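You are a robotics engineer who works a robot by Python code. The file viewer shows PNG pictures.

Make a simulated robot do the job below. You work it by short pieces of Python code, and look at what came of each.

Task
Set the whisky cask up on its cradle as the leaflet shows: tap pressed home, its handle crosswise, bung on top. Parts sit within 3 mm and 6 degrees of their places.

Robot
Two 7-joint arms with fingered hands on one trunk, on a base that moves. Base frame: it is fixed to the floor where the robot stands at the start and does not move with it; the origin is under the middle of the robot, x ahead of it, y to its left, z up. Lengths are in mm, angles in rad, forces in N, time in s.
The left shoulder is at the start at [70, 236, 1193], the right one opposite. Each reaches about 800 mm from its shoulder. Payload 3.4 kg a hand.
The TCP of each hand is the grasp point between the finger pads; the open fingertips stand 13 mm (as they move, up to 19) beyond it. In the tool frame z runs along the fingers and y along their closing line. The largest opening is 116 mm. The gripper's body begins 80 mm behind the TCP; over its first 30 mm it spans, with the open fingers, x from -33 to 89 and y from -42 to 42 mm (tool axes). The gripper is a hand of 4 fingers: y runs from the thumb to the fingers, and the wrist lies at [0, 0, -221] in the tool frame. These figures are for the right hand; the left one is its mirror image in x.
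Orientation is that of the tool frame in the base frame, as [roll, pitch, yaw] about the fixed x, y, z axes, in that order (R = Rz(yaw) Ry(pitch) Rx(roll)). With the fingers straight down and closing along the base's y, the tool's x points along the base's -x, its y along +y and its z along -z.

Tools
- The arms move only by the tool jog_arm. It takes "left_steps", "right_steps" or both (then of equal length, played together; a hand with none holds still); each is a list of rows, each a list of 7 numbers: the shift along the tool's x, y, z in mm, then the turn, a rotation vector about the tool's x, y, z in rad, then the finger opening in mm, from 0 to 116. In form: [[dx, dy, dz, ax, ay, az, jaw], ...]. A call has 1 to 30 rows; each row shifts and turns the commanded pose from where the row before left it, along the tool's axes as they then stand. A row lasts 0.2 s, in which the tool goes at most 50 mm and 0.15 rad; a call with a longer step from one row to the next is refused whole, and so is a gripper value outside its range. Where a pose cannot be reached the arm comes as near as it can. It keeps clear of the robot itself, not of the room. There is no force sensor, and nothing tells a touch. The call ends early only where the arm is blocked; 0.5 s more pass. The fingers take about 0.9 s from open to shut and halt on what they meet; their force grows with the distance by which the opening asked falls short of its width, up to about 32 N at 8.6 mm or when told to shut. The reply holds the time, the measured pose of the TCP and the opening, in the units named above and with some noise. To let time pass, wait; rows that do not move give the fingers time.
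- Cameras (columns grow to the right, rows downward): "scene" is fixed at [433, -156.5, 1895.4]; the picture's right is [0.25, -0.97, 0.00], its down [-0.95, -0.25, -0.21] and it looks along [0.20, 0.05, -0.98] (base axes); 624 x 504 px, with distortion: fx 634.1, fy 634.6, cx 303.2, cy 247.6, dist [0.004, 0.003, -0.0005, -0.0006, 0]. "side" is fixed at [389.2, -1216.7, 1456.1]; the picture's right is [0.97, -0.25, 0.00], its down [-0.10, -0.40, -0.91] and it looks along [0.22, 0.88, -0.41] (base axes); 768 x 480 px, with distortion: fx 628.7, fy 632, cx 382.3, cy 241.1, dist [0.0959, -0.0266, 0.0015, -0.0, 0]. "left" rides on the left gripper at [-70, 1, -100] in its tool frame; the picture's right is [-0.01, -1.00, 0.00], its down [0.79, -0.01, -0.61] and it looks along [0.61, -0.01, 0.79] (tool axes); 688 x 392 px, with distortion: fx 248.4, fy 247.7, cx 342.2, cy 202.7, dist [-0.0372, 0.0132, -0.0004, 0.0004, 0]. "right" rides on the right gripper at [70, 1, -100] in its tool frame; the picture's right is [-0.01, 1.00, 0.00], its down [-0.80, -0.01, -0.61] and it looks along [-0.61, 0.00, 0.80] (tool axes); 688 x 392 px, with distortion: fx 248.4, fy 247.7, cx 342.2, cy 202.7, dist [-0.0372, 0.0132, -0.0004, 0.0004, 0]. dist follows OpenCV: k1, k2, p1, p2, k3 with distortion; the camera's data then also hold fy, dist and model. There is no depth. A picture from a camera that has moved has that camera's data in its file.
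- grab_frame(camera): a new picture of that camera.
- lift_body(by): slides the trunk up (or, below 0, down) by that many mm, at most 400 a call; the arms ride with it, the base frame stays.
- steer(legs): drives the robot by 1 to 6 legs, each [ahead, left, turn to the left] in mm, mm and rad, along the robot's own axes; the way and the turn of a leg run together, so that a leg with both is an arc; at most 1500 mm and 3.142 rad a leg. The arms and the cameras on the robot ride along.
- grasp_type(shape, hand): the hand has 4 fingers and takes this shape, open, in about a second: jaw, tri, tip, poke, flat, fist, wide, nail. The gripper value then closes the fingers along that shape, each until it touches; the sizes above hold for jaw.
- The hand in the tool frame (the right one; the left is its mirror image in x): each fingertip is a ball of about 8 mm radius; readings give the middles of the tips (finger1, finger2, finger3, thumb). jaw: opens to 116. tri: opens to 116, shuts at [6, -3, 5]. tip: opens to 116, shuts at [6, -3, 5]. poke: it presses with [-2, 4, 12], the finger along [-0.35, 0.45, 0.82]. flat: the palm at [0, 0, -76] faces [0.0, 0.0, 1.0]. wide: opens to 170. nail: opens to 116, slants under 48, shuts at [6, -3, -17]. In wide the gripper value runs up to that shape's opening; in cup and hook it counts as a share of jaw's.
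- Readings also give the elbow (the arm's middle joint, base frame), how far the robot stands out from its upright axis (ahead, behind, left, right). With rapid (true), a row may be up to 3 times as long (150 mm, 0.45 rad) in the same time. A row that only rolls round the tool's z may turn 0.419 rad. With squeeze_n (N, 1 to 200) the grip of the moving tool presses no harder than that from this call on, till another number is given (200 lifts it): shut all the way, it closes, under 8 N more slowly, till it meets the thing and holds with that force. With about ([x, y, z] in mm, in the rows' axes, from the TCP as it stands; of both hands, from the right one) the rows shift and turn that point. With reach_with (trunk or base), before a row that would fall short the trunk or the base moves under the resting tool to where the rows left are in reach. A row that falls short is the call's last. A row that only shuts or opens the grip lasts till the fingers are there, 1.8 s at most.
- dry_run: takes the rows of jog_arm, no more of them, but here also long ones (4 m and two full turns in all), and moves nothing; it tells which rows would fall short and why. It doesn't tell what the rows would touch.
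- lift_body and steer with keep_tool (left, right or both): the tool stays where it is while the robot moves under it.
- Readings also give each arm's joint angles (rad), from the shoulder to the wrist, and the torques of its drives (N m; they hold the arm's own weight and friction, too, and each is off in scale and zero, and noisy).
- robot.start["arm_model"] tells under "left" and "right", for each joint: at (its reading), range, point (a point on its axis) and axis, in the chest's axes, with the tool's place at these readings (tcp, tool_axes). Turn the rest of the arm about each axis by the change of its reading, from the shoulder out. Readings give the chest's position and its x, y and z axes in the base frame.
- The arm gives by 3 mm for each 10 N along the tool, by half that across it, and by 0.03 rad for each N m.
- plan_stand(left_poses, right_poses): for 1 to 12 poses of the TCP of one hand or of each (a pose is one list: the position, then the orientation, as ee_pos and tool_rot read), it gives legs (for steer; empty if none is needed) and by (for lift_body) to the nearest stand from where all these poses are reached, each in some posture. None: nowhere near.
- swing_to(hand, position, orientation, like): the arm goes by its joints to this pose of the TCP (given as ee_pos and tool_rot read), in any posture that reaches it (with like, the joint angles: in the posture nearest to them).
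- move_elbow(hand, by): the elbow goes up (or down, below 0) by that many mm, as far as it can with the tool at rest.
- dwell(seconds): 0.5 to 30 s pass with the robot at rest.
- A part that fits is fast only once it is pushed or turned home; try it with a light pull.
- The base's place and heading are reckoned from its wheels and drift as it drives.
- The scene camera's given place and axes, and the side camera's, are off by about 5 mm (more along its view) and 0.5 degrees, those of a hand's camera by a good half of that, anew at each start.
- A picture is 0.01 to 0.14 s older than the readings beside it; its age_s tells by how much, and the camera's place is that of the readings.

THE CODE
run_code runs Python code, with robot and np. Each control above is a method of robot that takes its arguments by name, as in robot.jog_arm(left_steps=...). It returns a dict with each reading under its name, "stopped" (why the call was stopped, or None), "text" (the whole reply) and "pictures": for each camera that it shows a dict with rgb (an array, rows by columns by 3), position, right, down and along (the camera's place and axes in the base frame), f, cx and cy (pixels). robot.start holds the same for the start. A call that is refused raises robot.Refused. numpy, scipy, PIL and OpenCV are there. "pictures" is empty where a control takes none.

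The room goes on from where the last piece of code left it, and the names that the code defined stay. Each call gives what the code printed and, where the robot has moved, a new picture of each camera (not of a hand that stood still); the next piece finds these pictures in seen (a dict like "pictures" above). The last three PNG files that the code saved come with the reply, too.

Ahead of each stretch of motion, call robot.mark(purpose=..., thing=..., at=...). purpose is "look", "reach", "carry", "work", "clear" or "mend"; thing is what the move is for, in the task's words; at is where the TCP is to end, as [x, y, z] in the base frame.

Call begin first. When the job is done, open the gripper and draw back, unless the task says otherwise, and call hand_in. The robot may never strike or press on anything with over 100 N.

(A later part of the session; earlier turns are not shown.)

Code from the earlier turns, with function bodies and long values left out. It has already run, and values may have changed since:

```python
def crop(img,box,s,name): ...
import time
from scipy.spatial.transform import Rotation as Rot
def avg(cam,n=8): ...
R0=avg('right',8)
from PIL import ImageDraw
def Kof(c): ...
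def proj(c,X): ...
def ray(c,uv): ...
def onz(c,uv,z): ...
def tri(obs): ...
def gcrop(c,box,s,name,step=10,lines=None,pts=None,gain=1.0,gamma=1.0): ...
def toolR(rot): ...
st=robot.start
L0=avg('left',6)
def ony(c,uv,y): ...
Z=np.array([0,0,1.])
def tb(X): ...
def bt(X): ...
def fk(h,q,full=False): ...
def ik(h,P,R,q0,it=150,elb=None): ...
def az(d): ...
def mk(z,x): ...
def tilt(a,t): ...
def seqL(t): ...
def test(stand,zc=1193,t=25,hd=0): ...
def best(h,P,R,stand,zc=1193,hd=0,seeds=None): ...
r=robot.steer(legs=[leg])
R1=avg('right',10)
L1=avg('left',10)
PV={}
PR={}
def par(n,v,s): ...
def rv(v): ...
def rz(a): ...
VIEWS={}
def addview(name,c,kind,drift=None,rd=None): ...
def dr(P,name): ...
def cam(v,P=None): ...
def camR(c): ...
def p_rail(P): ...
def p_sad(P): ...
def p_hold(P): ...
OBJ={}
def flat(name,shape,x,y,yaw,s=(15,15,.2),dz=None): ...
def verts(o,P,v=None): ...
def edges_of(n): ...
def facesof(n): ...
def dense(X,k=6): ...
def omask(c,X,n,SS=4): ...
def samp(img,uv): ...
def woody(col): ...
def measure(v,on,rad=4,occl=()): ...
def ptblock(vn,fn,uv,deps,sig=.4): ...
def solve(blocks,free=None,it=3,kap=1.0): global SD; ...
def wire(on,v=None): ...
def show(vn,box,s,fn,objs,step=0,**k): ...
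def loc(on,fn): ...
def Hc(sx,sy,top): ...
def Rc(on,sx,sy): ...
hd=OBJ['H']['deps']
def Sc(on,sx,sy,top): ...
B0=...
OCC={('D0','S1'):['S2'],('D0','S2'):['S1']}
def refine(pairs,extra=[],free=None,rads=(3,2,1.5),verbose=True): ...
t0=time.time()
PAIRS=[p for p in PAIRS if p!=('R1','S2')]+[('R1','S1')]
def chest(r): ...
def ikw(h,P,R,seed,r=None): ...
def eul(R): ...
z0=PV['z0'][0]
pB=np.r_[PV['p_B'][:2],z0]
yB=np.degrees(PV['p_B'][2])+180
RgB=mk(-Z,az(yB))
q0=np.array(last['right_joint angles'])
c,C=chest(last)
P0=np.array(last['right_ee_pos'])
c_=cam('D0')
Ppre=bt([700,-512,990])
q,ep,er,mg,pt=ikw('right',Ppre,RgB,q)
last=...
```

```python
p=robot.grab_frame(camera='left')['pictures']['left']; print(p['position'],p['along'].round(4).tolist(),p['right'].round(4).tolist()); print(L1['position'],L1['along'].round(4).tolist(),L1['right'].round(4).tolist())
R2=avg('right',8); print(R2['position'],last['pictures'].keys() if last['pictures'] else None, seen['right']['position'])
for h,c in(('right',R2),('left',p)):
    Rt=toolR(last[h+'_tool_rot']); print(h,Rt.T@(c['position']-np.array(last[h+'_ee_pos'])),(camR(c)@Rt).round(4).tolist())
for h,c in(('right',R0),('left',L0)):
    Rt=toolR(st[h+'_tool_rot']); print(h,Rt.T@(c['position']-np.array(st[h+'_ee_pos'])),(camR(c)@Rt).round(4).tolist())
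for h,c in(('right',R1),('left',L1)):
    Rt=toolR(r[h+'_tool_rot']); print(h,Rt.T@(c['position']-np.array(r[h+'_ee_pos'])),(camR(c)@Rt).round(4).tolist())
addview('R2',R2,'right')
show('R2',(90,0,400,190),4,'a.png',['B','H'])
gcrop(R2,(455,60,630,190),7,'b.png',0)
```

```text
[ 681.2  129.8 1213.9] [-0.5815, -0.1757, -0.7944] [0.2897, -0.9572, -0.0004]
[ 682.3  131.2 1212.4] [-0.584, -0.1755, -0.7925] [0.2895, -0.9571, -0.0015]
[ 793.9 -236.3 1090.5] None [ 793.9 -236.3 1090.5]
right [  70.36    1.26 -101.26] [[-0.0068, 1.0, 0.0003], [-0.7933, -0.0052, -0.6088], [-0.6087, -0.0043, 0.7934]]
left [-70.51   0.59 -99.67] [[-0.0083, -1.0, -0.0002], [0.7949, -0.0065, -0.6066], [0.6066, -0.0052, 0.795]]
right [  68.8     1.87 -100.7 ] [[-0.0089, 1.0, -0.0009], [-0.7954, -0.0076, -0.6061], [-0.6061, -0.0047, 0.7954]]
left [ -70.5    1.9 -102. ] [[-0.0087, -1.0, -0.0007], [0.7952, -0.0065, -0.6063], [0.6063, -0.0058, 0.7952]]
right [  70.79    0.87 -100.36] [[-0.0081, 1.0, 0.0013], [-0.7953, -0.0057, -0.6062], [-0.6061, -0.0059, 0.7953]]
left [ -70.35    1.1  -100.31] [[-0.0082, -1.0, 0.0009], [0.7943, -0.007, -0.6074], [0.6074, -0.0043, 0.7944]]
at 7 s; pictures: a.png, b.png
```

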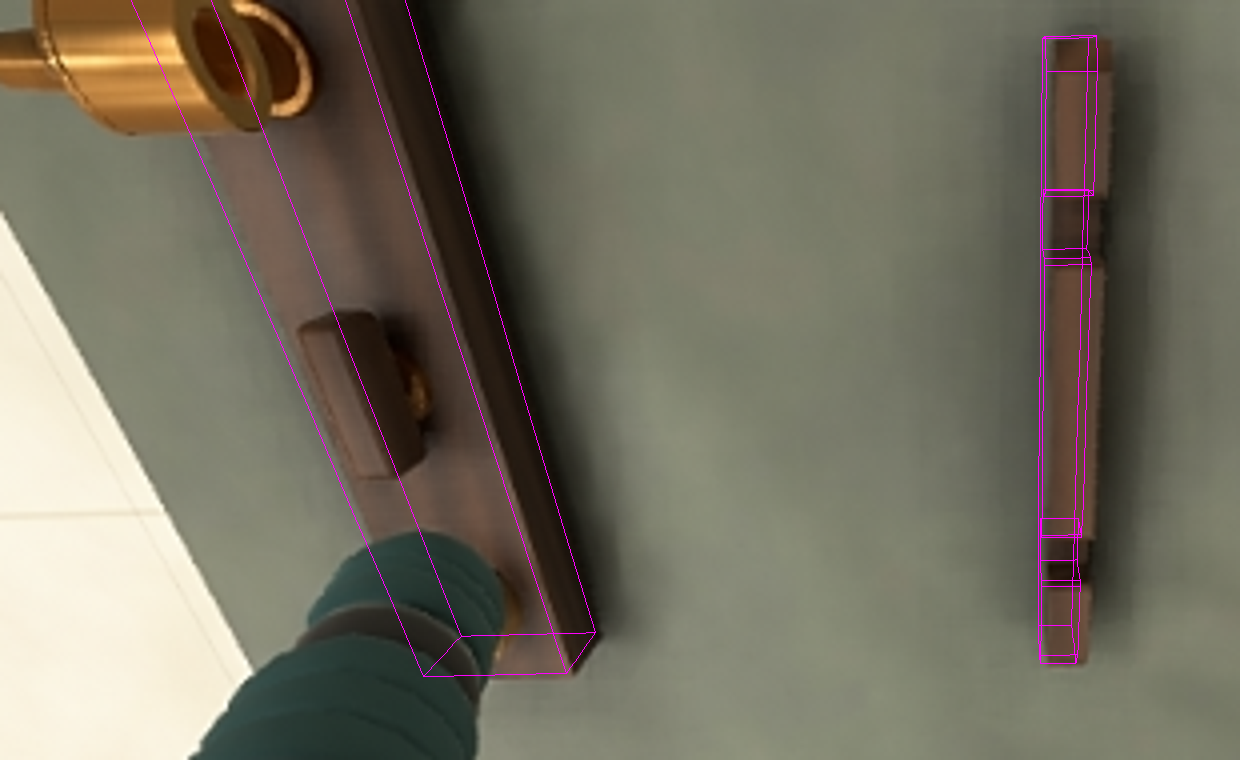

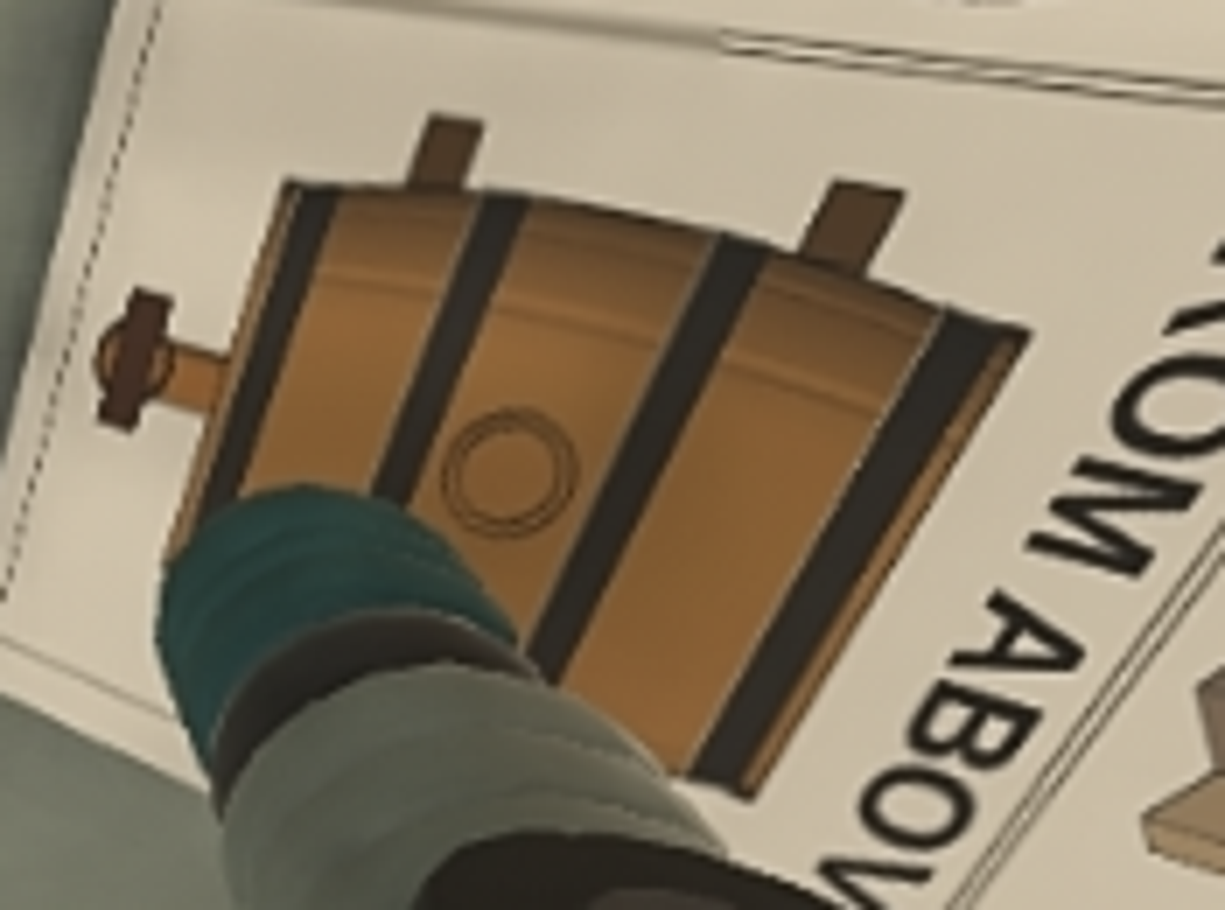

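```python
MNT={'right':(np.array([70.,1.2,-100.4]),None),'left':(np.array([-70.3,1.2,-100.4]),None)}
def orth(M): U_,_,Vt=np.linalg.svd(M); return U_@Vt
MNT['right']=(MNT['right'][0],orth(np.array([[-0.008,1,0.0003],[-0.7948,-0.006,-0.6068],[-0.6068,-0.005,0.7948]])))
MNT['left']=(MNT['left'][0],orth(np.array([[-0.0084,-1,0.0],[0.7948,-0.0067,-0.6068],[0.6068,-0.0051,0.7948]])))
def fuse(c,h,rd):
    mp,mR=MNT[h]; Rt1=toolR(rd[h+'_tool_rot']); Rt2=camR(c).T@mR; Rt=orth(Rt1+Rt2)
    p=(np.array(rd[h+'_ee_pos'])+c['position']-Rt@mp)/2
    c=dict(c); R=mR@Rt.T; c.update(position=p+Rt@mp,right=R[0],down=R[1],along=R[2],tp=p,tR=Rt,tips=np.array(rd[h+'_fingertips']),grip=rd[h+'_grip_width']); return c
def addh(name,c,h,rd,drift=None):
    v=addview(name,fuse(c,h,rd),h,drift); PR['n_'+name]=(np.zeros(6),np.array([.45,.45,.45,.0012,.0012,.0012])); return v
def snap(name,h,n=6,drift=None):
    return addh(name,avg(h,n),h,last,drift) if h in('left','right') else addview(name,avg(h,n),h)
def toolpose(v,P=None):
    P=P or PV
    if isinstance(v,str): v=VIEWS[v]
    n=P['n_'+v['name']]; piv=v['position']+v['R0'][2]*120; Q=rv(n[3:]); p=piv+Q@(v['tp']-piv)+n[:3]; R=Q@v['tR']
    if v['drift']: Q,t=dr(P,v['drift']); p=Q@p+t; R=Q@R
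    return R,p
addh('R0',R0,'right',st,'d0');addh('R1',R1,'right',r);addh('L1',L1,'left',r);addh('R2',R2,'right',last)
PAIRS+=[('R2','B'),('R2','H')]
bl=refine(PAIRS,rads=(5,3,2,1.5))
def rep(ns):
    for n in ns: print(n,PV[n].round(4).tolist(),SD[n].round(3).tolist() if n in SD else '')
rep(['c_right','c_left','c_scene','c_side','rail','sad','hold','z0','p_A','p_B','n_R1','n_R2'])
def balls(vn,rad=8):
    R,p=toolpose(vn); c=cam(vn); out=[]
    for t in VIEWS[vn]['tips']:
        X=p+R@t; d=X-c['position']; d/=np.linalg.norm(d); a=np.cross(d,[.3,.2,1]); a/=np.linalg.norm(a); b=np.cross(d,a)
        th=np.linspace(0,2*np.pi,40)[:,None]; out.append(X+rad*(np.cos(th)*a+np.sin(th)*b))
    return out
show('R2',(150,115,550,260),3.5,'a.png',[balls('R2'),'B'])
show('L1',(150,115,550,260),3.5,'b.png',[balls('L1')],gamma=.7)
```

```text
S0/A:101,0.59 S0/B:107,0.12 S0/H:164,0.11 S0/S1:84,0.15 S0/S2:77,0.12 D0/A:84,0.09 D0/B:96,0.07 D0/H:132,0.24 D0/S1:47,0.27 D0/S2:45,0.35 R0/B:83,0.09 R0/H:120,0.15 R1/A:106,0.16 R1/B:129,0.10 R1/H:269,0.21 L1/A:137,0.12 L1/H:171,0.29 R1/S1:93,0.14 R2/B:203,0.24 R2/H:205,0.26
c_right [-2.177, 4.1108, 4.2062, 0.0042, 0.0013, 0.0001] [0.701, 1.236, 1.471, 0.001, 0.002, 0.002]
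c_left [2.4251, 3.0315, 1.4736, -0.0085, -0.0039, 0.0024] [1.649, 1.811, 1.717, 0.004, 0.002, 0.003]
c_scene [-4.5962, -8.1952, -4.476, 0.0059, -0.0035, -0.0079] [3.42, 3.624, 3.135, 0.003, 0.003, 0.003]
c_side [1.6633, -0.3544, 0.005, -0.0002, -0.0031, -0.0006] [2.795, 2.224, 3.69, 0.001, 0.003, 0.002]
rail [75.0563, 31.2026, 6.0726, 39.8661, 5.8967, 15.3126, 5.7492, 1.0598] [0.31, 0.263, 0.367, 0.215, 0.167, 0.407, 0.081, 0.382]
sad [70.2693, 30.0162, 55.6238, 69.8644, 43.7521, 47.979, 44.838, 6.7235, 14.6946, 5.9554, 0.4898] [0.388, 1.095, 0.39, 0.505, 0.523, 0.494, 0.436, 0.37, 0.738, 0.154, 0.555]
hold [89.3344, 29.9523, 22.0784] [0.334, 0.255, 0.106]
z0 [801.1131] [2.318]
p_A [659.288, 22.2293, 0.2794] [1.039, 1.27, 0.003]
p_B [827.3579, -304.4103, -1.2986] [0.693, 0.613, 0.003]
n_R1 [0.1062, 0.1002, -0.7655, -0.0004, 0.0023, -0.0004] [0.442, 0.442, 0.344, 0.001, 0.001, 0.001]
n_R2 [-0.1085, -0.0757, 0.2449, 0.0003, 0.0002, 0.0005] [0.444, 0.444, 0.356, 0.001, 0.001, 0.001]
at 7 s; pictures: a.png, b.png
```

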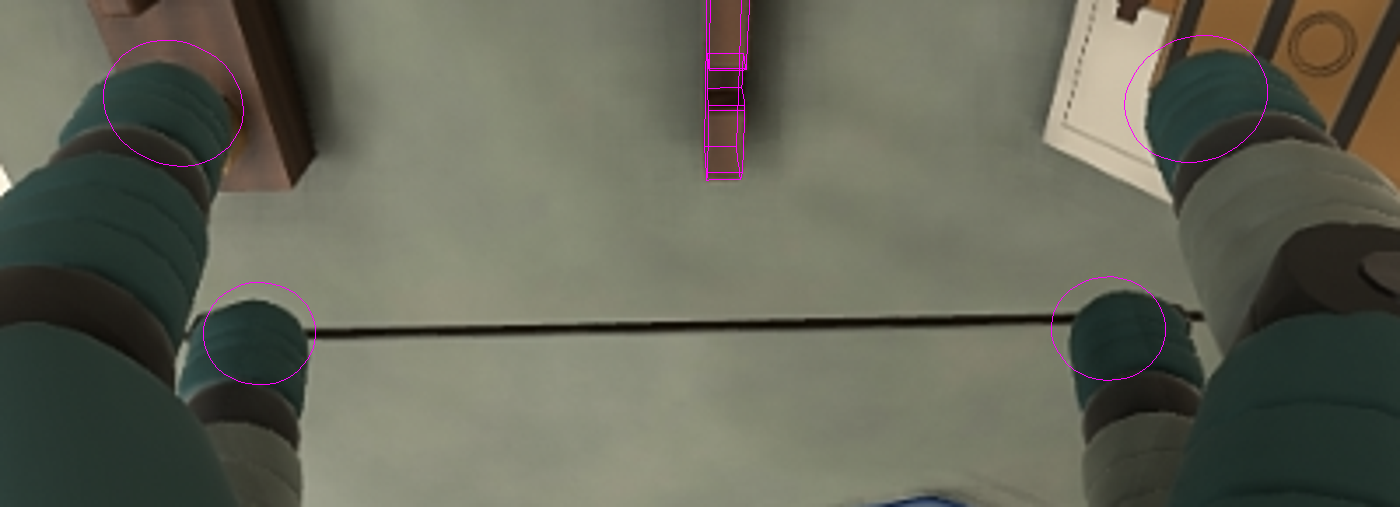

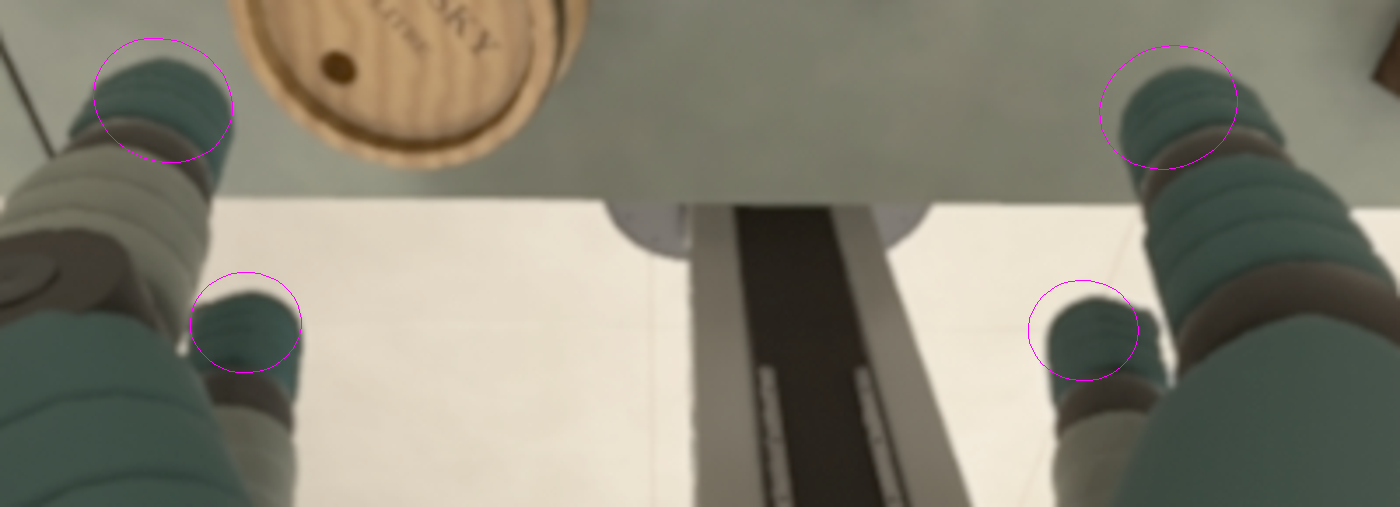

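```python
def showm(vn,box,s,fn,objs,bls,**k):
    im=show(vn,box,s,fn,objs,**k); d=ImageDraw.Draw(im)
    for b in bls:
        if b['name'][0]==vn:
            for u,v in b['tg']:
                x,y=(u-box[0]+.5)*s,(v-box[1]+.5)*s; d.ellipse([x-1.5,y-1.5,x+1.5,y+1.5],fill=(255,255,0))
    im.save(fn)
showm('R2',(130,0,260,180),7,'a.png',['H'],bl,gamma=.5)
showm('D0',(365,305,530,405),8,'b.png',['H','B'],bl,gamma=.6)
showm('S0',(225,188,265,288),11,'c.png',['A'],bl,gamma=.7)
```

```text
at 7 s; pictures: a.png, b.png, c.png
```

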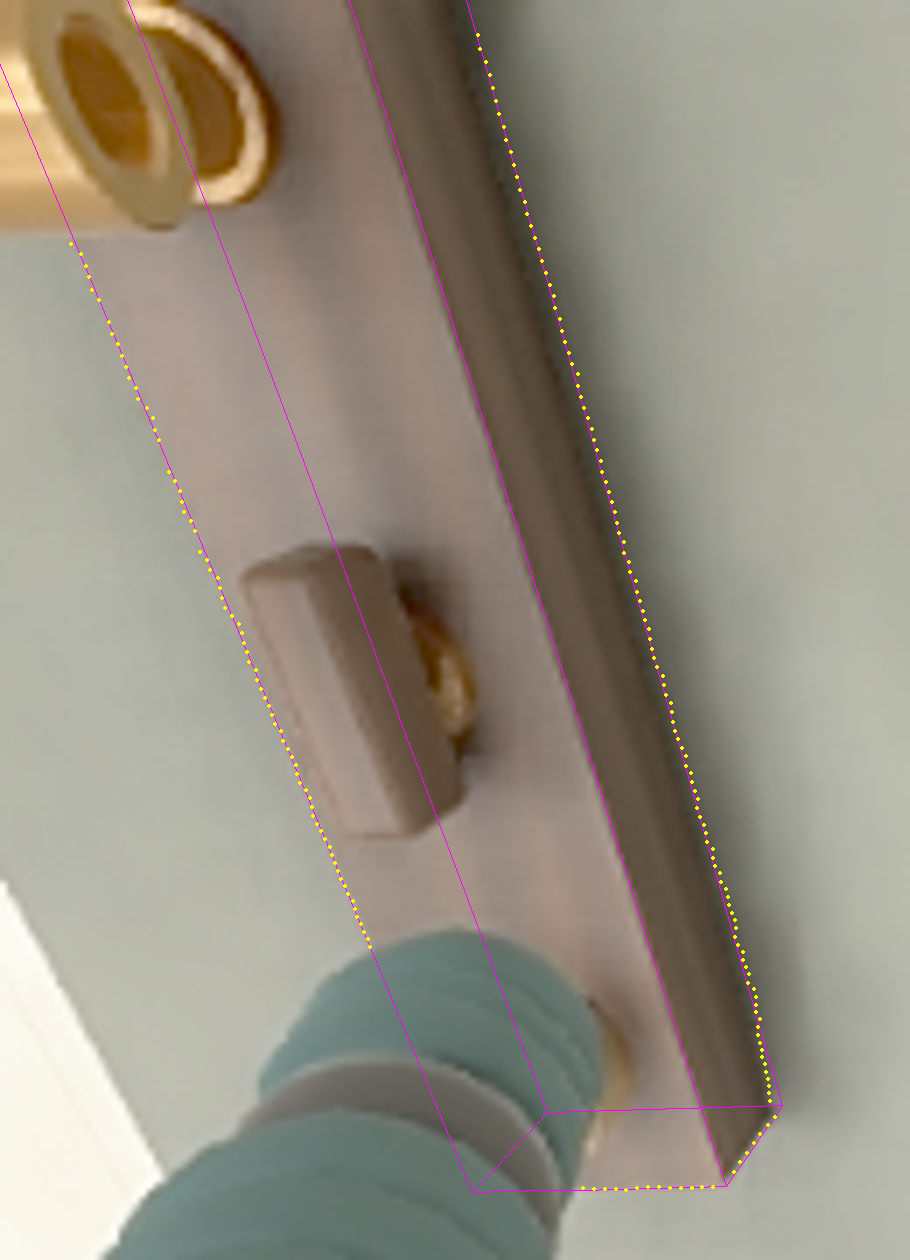

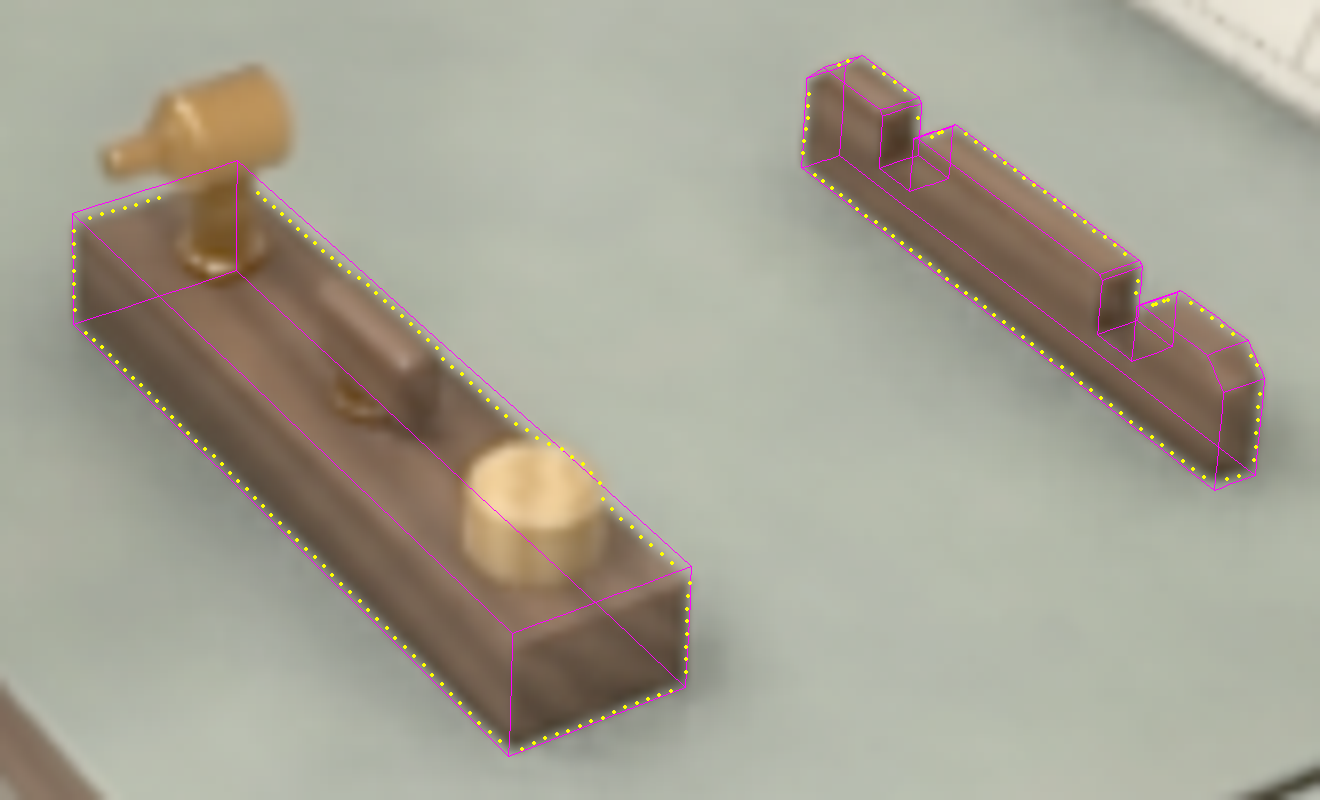

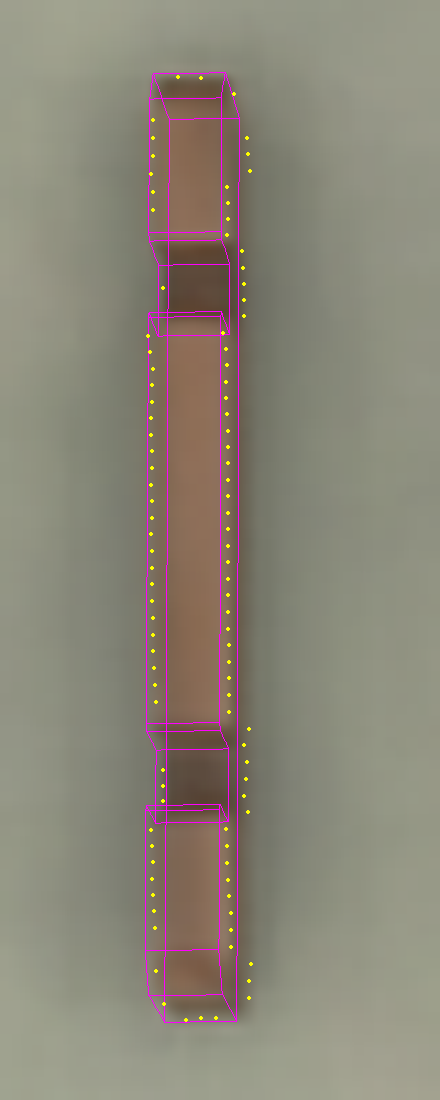

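```python
trap=np.trapezoid if hasattr(np,'trapezoid') else np.trapz
def find_edges(v,p,nn,rad):
    s=np.arange(-rad-4,rad+4.01,.25); pf=samp(v['f32'],p[:,None]+nn[:,None]*s[None,:,None])
    keep=[];off=[];wt=[]
    for i in range(len(p)):
        f=pf[i]; w=woody(f); J=np.arange(16,len(s)-16)
        ch=f[:,0]-f[:,1]
        good=(w[J-8]>.045)&(w[J+8]<.035)&(w[J+10]>-.08)
        g=(ch[J-3]-ch[J+3])*np.exp(-(s[J]/(1.5*rad))**2); g=np.where(good,g,-1); j=int(J[np.argmax(g)])
        if g.max()<2: continue
        k=ch[j+12]/(f[j+12,0]+f[j+12,1]+1); c=ch-k*(f[:,0]+f[:,1]); ci=c[j-8]
        if ci<5: continue
        ec=s[j-8]+trap(np.clip(c[j-8:j+9]/ci,-.1,1.15),dx=.25)
        jj=int(np.clip(round((ec-s[0])*4),14,len(s)-15)); L=f.sum(1)
        a,b=L[jj-6],L[jj+6]; e,ww=ec,.45
        if abs(a-b)>30 and abs(L[jj+13]-b)<.15*abs(a-b) and abs(L[jj-9]-a)<.2*abs(a-b):
            el=s[jj-6]+trap(np.clip((L[jj-6:jj+7]-b)/(a-b),-.2,1.2),dx=.25)
            if abs(el-ec)<.9: e,ww=el,1.
        keep.append(i); off.append(e); wt.append(ww)
    return np.array(keep,int),np.array(off),np.array(wt)
def measure(v,on,rad=4,occl=()):
    o=OBJ[on]; c=cam(v); X,n=verts(o,PV,v)
    if ((X-c['position'])@c['R'][2]).min()<15: return None
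    m=omask(c,X,n); H,W=c['rgb'].shape[:2]
    mo=np.zeros_like(m)
    for q in occl:
        X2,n2=verts(OBJ[q],PV,v)
        if ((X2-c['position'])@c['R'][2]).min()>15: mo|=omask(c,X2,n2)
    ia=[];ib=[];tt=[]; q=proj(c,X)
    for a,b in edges_of(n):
        l=np.linalg.norm(q[a]-q[b])
        if l<2.5 or l>2000: continue
        k=max(1,int((l-2)/1.5))
        if l>30: k=int(19*(l/30)**.6)
        for t in (1.2+(np.arange(k)+.5)/k*(l-2.4))/l: ia.append(a);ib.append(b);tt.append(t)
    if not ia: return None
    ia=np.array(ia);ib=np.array(ib);tt=np.array(tt)[:,None]
    p=proj(c,X[ia]*(1-tt)+X[ib]*tt); d=proj(c,X[ia]*(1-tt-.01)+X[ib]*(tt+.01))-p; d/=np.linalg.norm(d,axis=1)[:,None]; nn=np.c_[d[:,1],-d[:,0]]
    ok=(p[:,0]>4)&(p[:,0]<W-5)&(p[:,1]>4)&(p[:,1]<H-5)
    def mv(m,p): return m[np.clip(np.round((p[:,1]+.5)*4-.5).astype(int),0,H*4-1),np.clip(np.round((p[:,0]+.5)*4-.5).astype(int),0,W*4-1)]>0
    fl=mv(m,p+nn*.5); nn[fl]*=-1
    ok&=~mv(m,p+nn*.5)&mv(m,p-nn*.5)&~mv(m,p+nn*1.5)&~mv(m,p+nn*2.5)&mv(m,p-nn*2)
    ok&=~mv(mo,p)&~mv(mo,p+nn*2.5)&~mv(mo,p-nn*2.5)
    if 'mask' in v: ok&=~v['mask'][np.clip(p[:,1].round().astype(int),0,H-1),np.clip(p[:,0].round().astype(int),0,W-1)]
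    ia,ib,tt,p,nn=ia[ok],ib[ok],tt[ok],p[ok],nn[ok]
    if len(p)==0: return None
    keep,off,wt=find_edges(v,p,nn,rad)
    if len(keep)<5: return None
    ia,ib,tt,nn=ia[keep],ib[keep],tt[keep],nn[keep]; tg=p[keep]+nn*off[:,None]
    def res(P):
        X,_=verts(o,P,v); return ((proj(cam(v,P),X[ia]*(1-tt)+X[ib]*tt)-tg)*nn).sum(1)+P['b_'+v['kind']][0]
    return dict(res=res,deps=list(dict.fromkeys(v['deps']+o['deps'])),sig=.5/wt,tg=tg,name=(v['name'],on),wt=wt)
def showm(vn,box,s,fn,objs,bls,**k):
    im=show(vn,box,s,fn,objs,**k); d=ImageDraw.Draw(im)
    for b in bls:
        if b['name'][0]==vn:
            for (u,v),w in zip(b['tg'],b.get('wt',np.ones(len(b['tg'])))):
                x,y=(u-box[0]+.5)*s,(v-box[1]+.5)*s; d.ellipse([x-1.5,y-1.5,x+1.5,y+1.5],fill=(255,255,0) if w>.9 else (0,255,255))
    im.save(fn)
bl=refine(PAIRS,rads=(4,3,2,1.5,1.5))
rep(['c_right','c_left','c_scene','c_side','b_right','b_left','b_scene','b_side','rail','sad','hold','z0','p_A','p_B','p_S1','p_S2','n_R1','n_R2','d0'])
showm('R2',(130,0,380,180),5,'a.png',['H','B'],bl,gamma=.5)
showm('D0',(365,305,530,405),8,'b.png',['H','B'],bl,gamma=.6)
```

```text
S0/A:79,0.16 S0/B:83,0.11 S0/H:111,0.33 S0/S1:82,0.12 S0/S2:76,0.10 D0/A:75,0.07 D0/B:84,0.06 D0/H:99,0.09 D0/S1:46,0.16 D0/S2:43,0.09 R0/B:74,0.07 R0/H:84,0.14 R1/A:80,0.10 R1/B:102,0.08 R1/H:184,0.18 L1/A:102,0.14 L1/H:110,0.13 R1/S1:92,0.09 R2/B:141,0.16 R2/H:102,0.15
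c_right [-1.4673, 2.3163, 3.6969, -0.0032, -0.0001, 0.0018] [0.765, 1.315, 1.53, 0.001, 0.002, 0.002]
c_left [2.2404, 3.426, 1.0162, -0.0055, 0.0001, 0.0023] [1.682, 1.857, 1.847, 0.004, 0.003, 0.003]
c_scene [-2.8414, -0.5475, -4.3213, 0.0142, -0.005, -0.0062] [4.183, 4.674, 3.225, 0.004, 0.004, 0.003]
c_side [-0.3574, -1.7226, 3.7508, 0.0006, -0.0008, -0.0021] [2.884, 2.481, 3.754, 0.001, 0.003, 0.002]
b_right [0.072] [0.081]
b_left [-0.0481] [0.096]
b_scene [-0.0144] [0.08]
b_side [-0.0402] [0.073]
rail [74.2472, 29.7442, 5.9631, 39.501, 6.5898, 15.1199, 5.5935, 0.9163] [0.326, 0.326, 0.39, 0.256, 0.26, 0.4, 0.1, 0.431]
sad [69.402, 29.8446, 55.5306, 69.0385, 44.2872, 47.4472, 44.0386, 6.8799, 13.2515, 5.8199, 0.5379] [0.515, 1.889, 0.581, 0.793, 0.8, 0.735, 0.81, 0.646, 1.715, 0.214, 0.645]
hold [88.9279, 25.7906, 21.7781] [0.348, 0.348, 0.122]
z0 [805.3616] [2.412]
p_A [660.5699, 21.3876, 0.285] [1.062, 1.285, 0.004]
p_B [827.6028, -303.8784, -1.3011] [0.711, 0.629, 0.003]
p_S1 [818.7832, 368.3581, 0.1878] [2.058, 2.739, 0.006]
p_S2 [850.863, 272.4366, 0.5564] [1.863, 2.34, 0.005]
n_R1 [0.0577, 0.0556, 0.2516, -0.0001, -0.0004, -0.0002] [0.442, 0.442, 0.355, 0.001, 0.001, 0.001]
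n_R2 [-0.0669, -0.0416, -0.2925, 0.0002, -0.0, 0.0001] [0.444, 0.444, 0.366, 0.001, 0.001, 0.001]
d0 [4.8063, -1.2143, -0.0001] [1.522, 1.309, 0.003]
at 7 s; pictures: a.png, b.png
```

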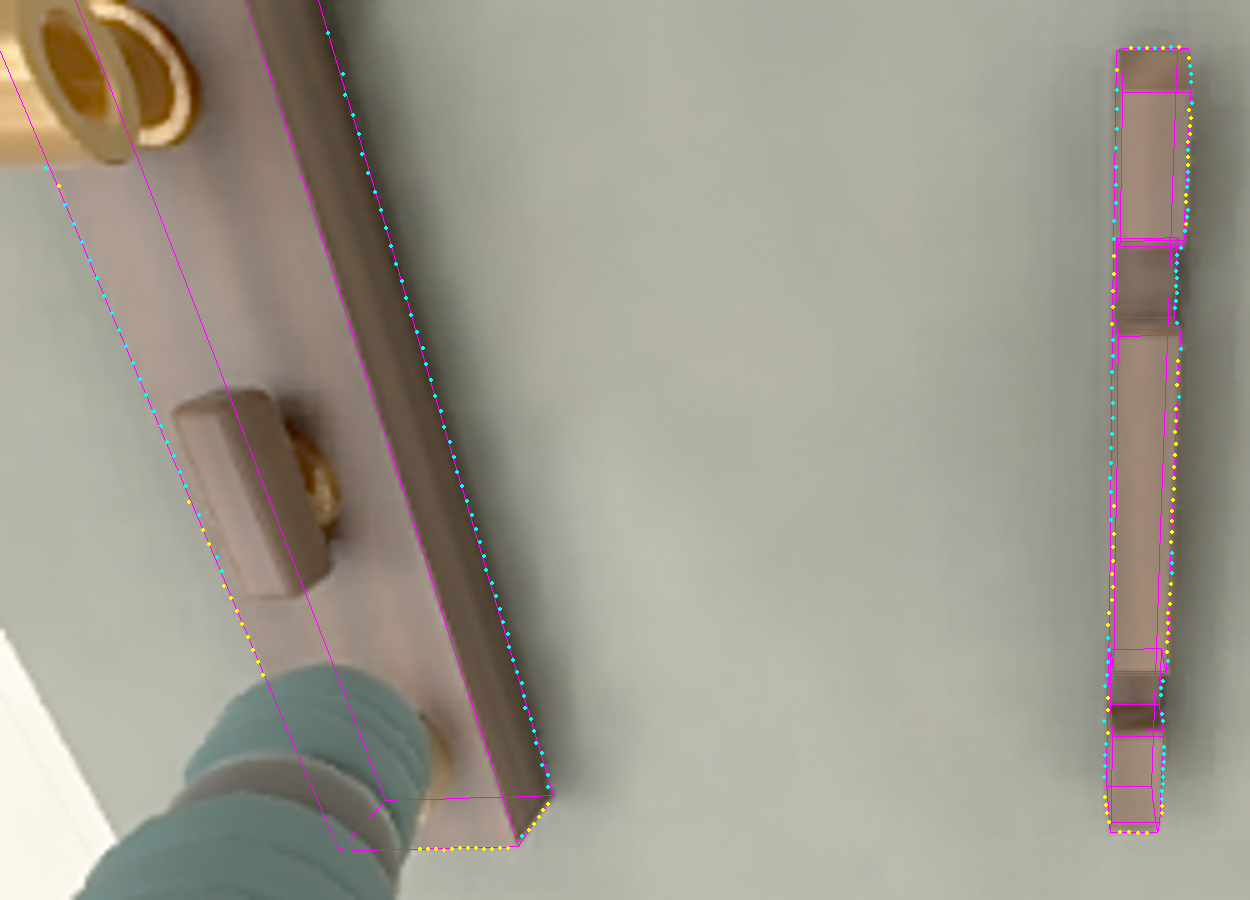

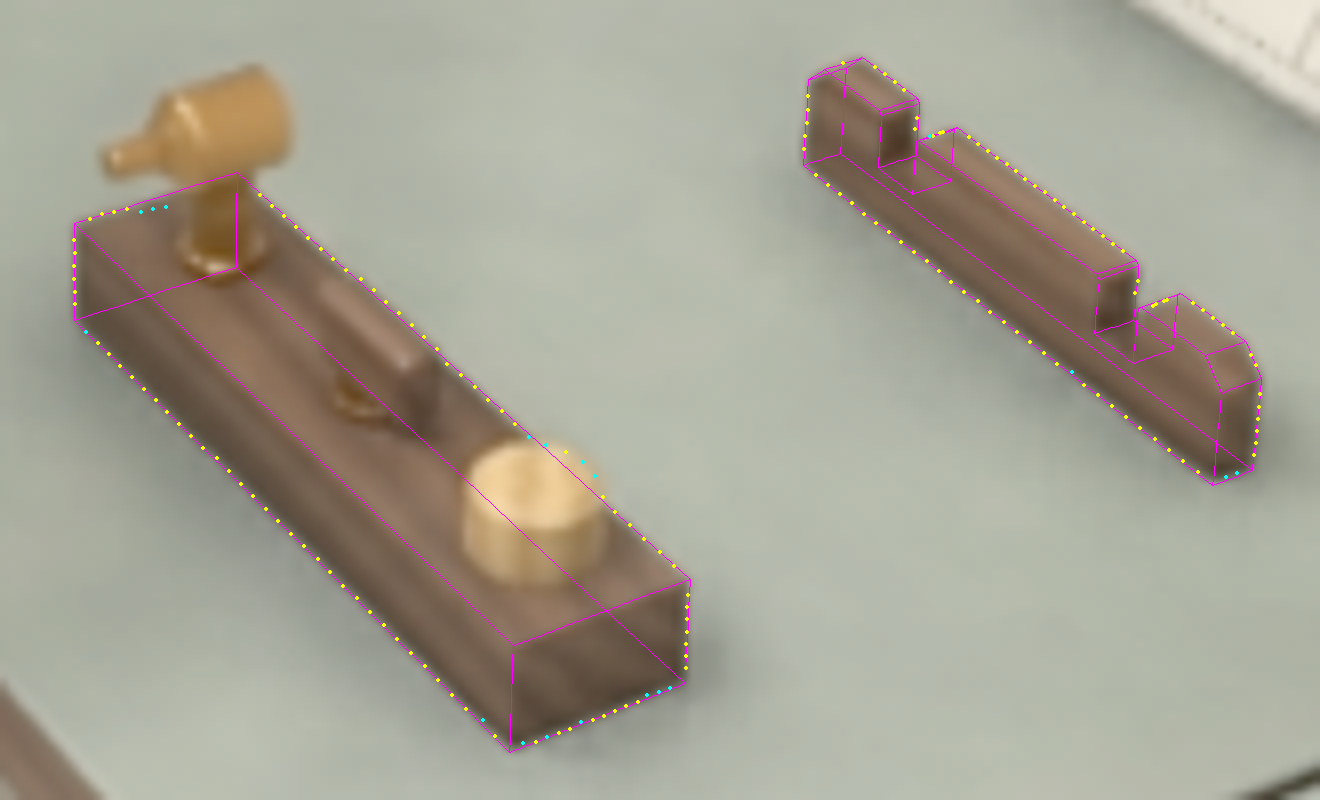

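```python
from scipy.ndimage import gaussian_filter1d
CMD={'right':[Ppre.copy(),RgB.copy(),116.]}
Rl,pl=toolpose('L1'); CMD['left']=[(pl+np.array(last['left_ee_pos']))/2,mk(-Z,-az(np.degrees(.285))),116.]
def plan(h,wps,vmax=42,wmax=.13,blend=25,start=None):
    """wps: (p,R,jaw); smooth path with eased ends; returns poses function and the least number of rows"""
    K=[start or CMD[h]]+[[np.array(w[0],float),w[1],float(w[2])] for w in wps]
    Ps=[];Qs=[];Js=[]
    for a,b in zip(K[:-1],K[1:]):
        w=Rot.from_matrix(b[1]@a[1].T).as_rotvec(); n=int(max(np.linalg.norm(b[0]-a[0]),np.linalg.norm(w)*vmax/wmax,2)*2)
        t=np.linspace(0,1,n,endpoint=False)[:,None]
        Ps.append(a[0]+(b[0]-a[0])*t); Qs.append((Rot.from_rotvec(w*t)*Rot.from_matrix(a[1])).as_quat()); Js.append(a[2]+(b[2]-a[2])*t[:,0])
    Ps=np.r_[np.concatenate(Ps),[K[-1][0]]]; Qs=np.r_[np.concatenate(Qs),[Rot.from_matrix(K[-1][1]).as_quat()]]; Js=np.r_[np.concatenate(Js),K[-1][2]]
    for i in range(1,len(Qs)):
        if Qs[i]@Qs[i-1]<0: Qs[i]*=-1
    A=np.c_[Ps,Qs,Js]
    if len(K)>2 and blend>0:
        m=min(len(A)-1,int(blend*4)); Ap=np.r_[2*A[0]-A[m:0:-1],A,2*A[-1]-A[-2:-m-2:-1]]
        A=gaussian_filter1d(Ap,blend,axis=0,truncate=min(4,m/blend))[m:-m]
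    Lh=len(A)/2; n=max(1,int(np.ceil(Lh/vmax*1.28+ (1 if Lh>8 else 0))))
    return A,n
def ease(n):
    if n<=2: return np.arange(1,n+1)/n
    t=(np.arange(n)+.5)/n; v=np.clip(np.minimum(t,1-t)/.22,0,1); v=np.sin(v*np.pi/2); c=np.cumsum(v); return c/c[-1]
def rows_of(h,A,n):
    p,R,_=CMD[h]; rows=[]
    for s in ease(n):
        x=s*(len(A)-1); i=min(int(x),len(A)-2); a=A[i]+(A[i+1]-A[i])*(x-i)
        R2_=Rot.from_quat(a[3:7]).as_matrix()
        rows.append([round(float(v),4) for v in np.r_[R.T@(a[:3]-p),Rot.from_matrix(R.T@R2_).as_rotvec()]]+[round(float(np.clip(a[7],0,JMAX[h])),2)]); p,R=a[:3],R2_
    return rows,[p.copy(),R,rows[-1][6]]
JMAX={'left':116,'right':116}
def status(hs=('left','right')):
    print('t',last['t'],'stopped',last['stopped'])
    for h in hs:
        p=np.array(last[h+'_ee_pos']); R=toolR(last[h+'_tool_rot'])
        print(h,'pos',p,'tb',tb(p),'dev',p-CMD[h][0],'rot',Rot.from_matrix(R@CMD[h][1].T).as_rotvec().round(4).tolist(),'grip',last[h+'_grip_width'],'q',last[h+'_joint angles'],'tq',last[h+'_joint torques'])
def go(left=None,right=None,n=None,dry=False,check=True,post=None,**k):
    global last
    pk={a:k.pop(a) for a in list(k) if a in('vmax','wmax','blend')}
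    pl={h:plan(h,w,**pk) for h,w in(('left',left),('right',right)) if w}
    N=n or max(x[1] for x in pl.values()); out={h:rows_of(h,pl[h][0],N) for h in pl}
    kw={h+'_steps':out[h][0] for h in out}
    if post:
        for h in out:
            j=post.get(h,out[h][1][2]); kw[h+'_steps']=kw[h+'_steps']+[[0,0,0,0,0,0,j]]; out[h][1][2]=j
    if dry or check:
        t=robot.dry_run(**kw)['text']
        if dry: print(N,t); return
        if 'every row is in reach' not in t: print('NOT RUN',t); return
    last=robot.jog_arm(**kw,**k)
    for h in out: CMD[h]=out[h][1]
    if last['stopped']: print(last['text'])
    status(list(out)); return last
def jaw(left=None,right=None,**k):
    global last
    kw={h+'_steps':[[0,0,0,0,0,0,j]] for h,j in(('left',left),('right',right)) if j is not None}
    last=robot.jog_arm(**kw,**k)
    for h,j in(('left',left),('right',right)):
        if j is not None: CMD[h][2]=j
    status([s[:-6] for s in kw]); return last
def fl(p): return [round(float(x),1) for x in p]
def ctr(o): return np.r_[PV['p_'+o][:2],PV['z0'][0]]
def yawd(o): return np.degrees(PV['p_'+o][2])
RgB=mk(-Z,az(yawd('B')+180)); gB=ctr('B')+[0,0,24]
RgS2=mk(tilt(yawd('S2'),20),-az(yawd('S2'))); gS2=ctr('S2')+[0,0,35]
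mv=dict(right=[(gB+[0,0,50],RgB,40)],left=[(gS2-RgS2[:,2]*170+[-20,-10,0],RgS2,60),(gS2-RgS2[:,2]*75,RgS2,44)])
robot.mark(purpose='reach',thing='second rail and first saddle',at=fl(gB))
go(**mv)
```

```text
t 11.1 stopped None
left pos [828.3 258.5 912.3] tb [867.35  24.72 912.3 ] dev [-0.78 -0.39  1.46] rot [-0.0011, 0.0029, -0.0016] grip 43.1 q [1.414, 0.571, -1.541, 1.258, -1.976, 1.285, -0.552] tq [15.95, 1.1, 5.52, 0.59, -0.22, -0.15, 0.13]
right pos [ 826.7 -303.3  878.8] tb [ 713.78 -515.69  878.8 ] dev [-0.9   0.58 -0.56] rot [0.0026, -0.002, -0.0005] grip 38.8 q [1.419, 1.115, -1.651, 1.688, -1.667, 1.36, -2.545] tq [10.38, 0.55, 6.72, 0.37, 0.14, -0.01, 0.0]
at 11 s; pictures: scene, right, left, side
```

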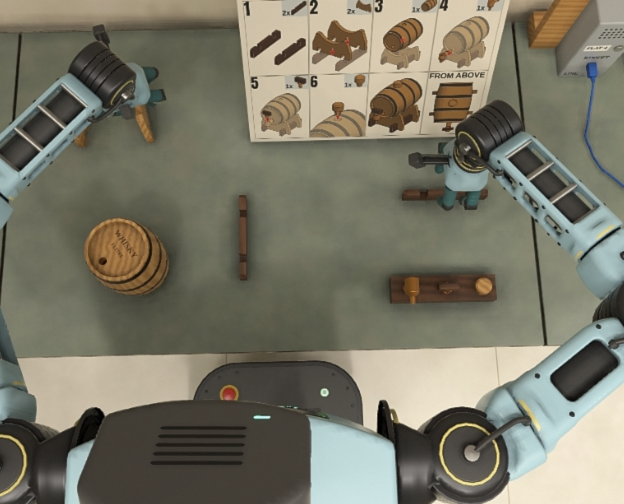

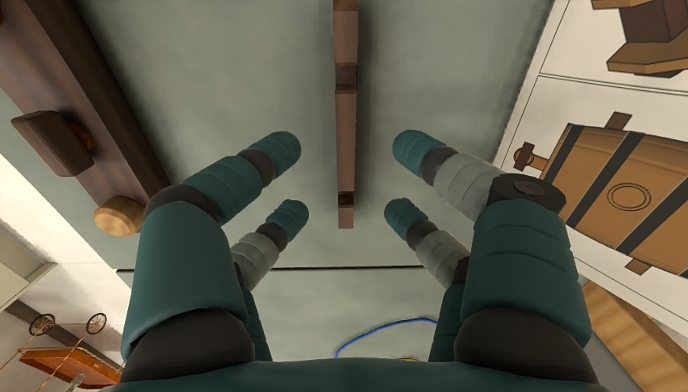

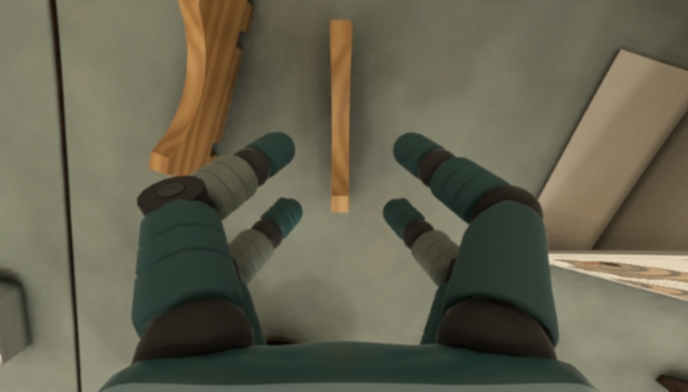

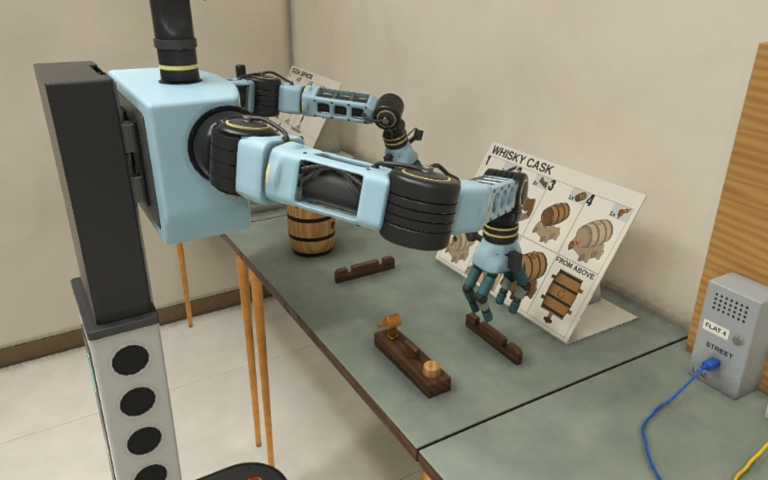

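```python
snap('R3','right'); snap('L3','left')
PAIRS+=[('R3','B'),('R3','H'),('L3','S1'),('L3','S2')]
bl=refine(PAIRS,rads=(5,3,2,1.5,1.5))
rep(['c_right','c_left','c_scene','c_side','b_right','b_left','rail','sad','hold','z0','p_A','p_B','p_S1','p_S2','n_R1','n_R2','n_R3','n_L3'])
showm('L3',(135,0,440,240),4.5,'a.png',['S1','S2',balls('L3')],bl,gamma=.7)
showm('R3',(240,0,450,250),4.5,'b.png',['B',balls('R3')],bl,gamma=.6)
print(last['right_fingertips'],last['left_fingertips'])
```

```text
S0/A:81,0.15 S0/B:83,0.11 S0/H:111,0.27 S0/S1:85,0.09 S0/S2:75,0.09 D0/A:74,0.10 D0/B:85,0.06 D0/H:99,0.09 D0/S1:46,0.19 D0/S2:44,0.11 R0/B:73,0.09 R0/H:84,0.13 R1/A:81,0.09 R1/B:105,0.12 R1/H:172,0.17 L1/A:104,0.14 L1/H:109,0.13 R1/S1:90,0.17 R2/B:143,0.18 R2/H:102,0.15 R3/B:220,0.13 R3/H:71,0.14 L3/S1:196,0.11 L3/S2:223,0.08
c_right [-0.9939, 2.685, 3.8571, -0.0024, -0.0009, 0.0018] [0.576, 1.124, 1.294, 0.001, 0.001, 0.002]
c_left [1.2912, 2.6307, 0.565, -0.0076, 0.0009, 0.0013] [1.174, 1.444, 1.504, 0.003, 0.002, 0.002]
c_scene [-6.7245, -1.5556, -5.7536, 0.0134, -0.002, -0.0056] [3.224, 3.988, 2.081, 0.004, 0.003, 0.002]
c_side [-0.3242, -2.4616, 0.8314, -0.0002, -0.0006, -0.0012] [1.963, 2.204, 2.567, 0.001, 0.002, 0.001]
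b_right [0.0529] [0.058]
b_left [-0.0441] [0.08]
rail [74.4444, 29.4059, 5.9711, 39.5412, 6.5793, 15.1464, 5.8198, 0.7386] [0.226, 0.242, 0.351, 0.208, 0.242, 0.395, 0.047, 0.382]
sad [69.6278, 29.4342, 55.8008, 68.3998, 44.3435, 46.5455, 44.632, 6.2913, 14.5677, 6.1566, 0.4483] [0.347, 1.152, 0.288, 0.469, 0.327, 0.318, 0.265, 0.246, 0.5, 0.061, 0.502]
hold [89.2125, 25.7421, 21.8464] [0.234, 0.23, 0.091]
z0 [804.5896] [1.847]
p_A [660.7054, 22.1644, 0.2848] [0.676, 0.771, 0.003]
p_B [828.2165, -304.0233, -1.3019] [0.515, 0.486, 0.002]
p_S1 [819.6853, 369.3051, 0.1849] [1.174, 1.431, 0.003]
p_S2 [851.5584, 273.226, 0.5553] [1.07, 1.235, 0.002]
n_R1 [0.0447, 0.0535, 0.2463, -0.0003, -0.0002, 0.0] [0.441, 0.442, 0.33, 0.001, 0.001, 0.001]
n_R2 [0.2078, 0.1073, -0.3793, 0.0003, -0.0001, -0.0001] [0.34, 0.361, 0.311, 0.001, 0.001, 0.001]
n_R3 [-0.2534, -0.1753, 0.1163, -0.0003, 0.0, 0.0001] [0.34, 0.36, 0.347, 0.001, 0.001, 0.001]
n_L3 [-0.0508, 0.0211, 0.0378, -0.0004, 0.0001, 0.0005] [0.432, 0.428, 0.436, 0.001, 0.001, 0.001]
[[19.1, 27.7, 5.2], [-18.9, 28.6, 5.2], [-18.4, -28.0, 5.4], [18.9, -28.2, 5.0]] [[-19.9, 30.2, 5.0], [18.8, 29.6, 5.8], [18.8, -29.7, 5.0], [-19.3, -30.0, 4.3]]
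at 11 s; pictures: a.png, b.png
```

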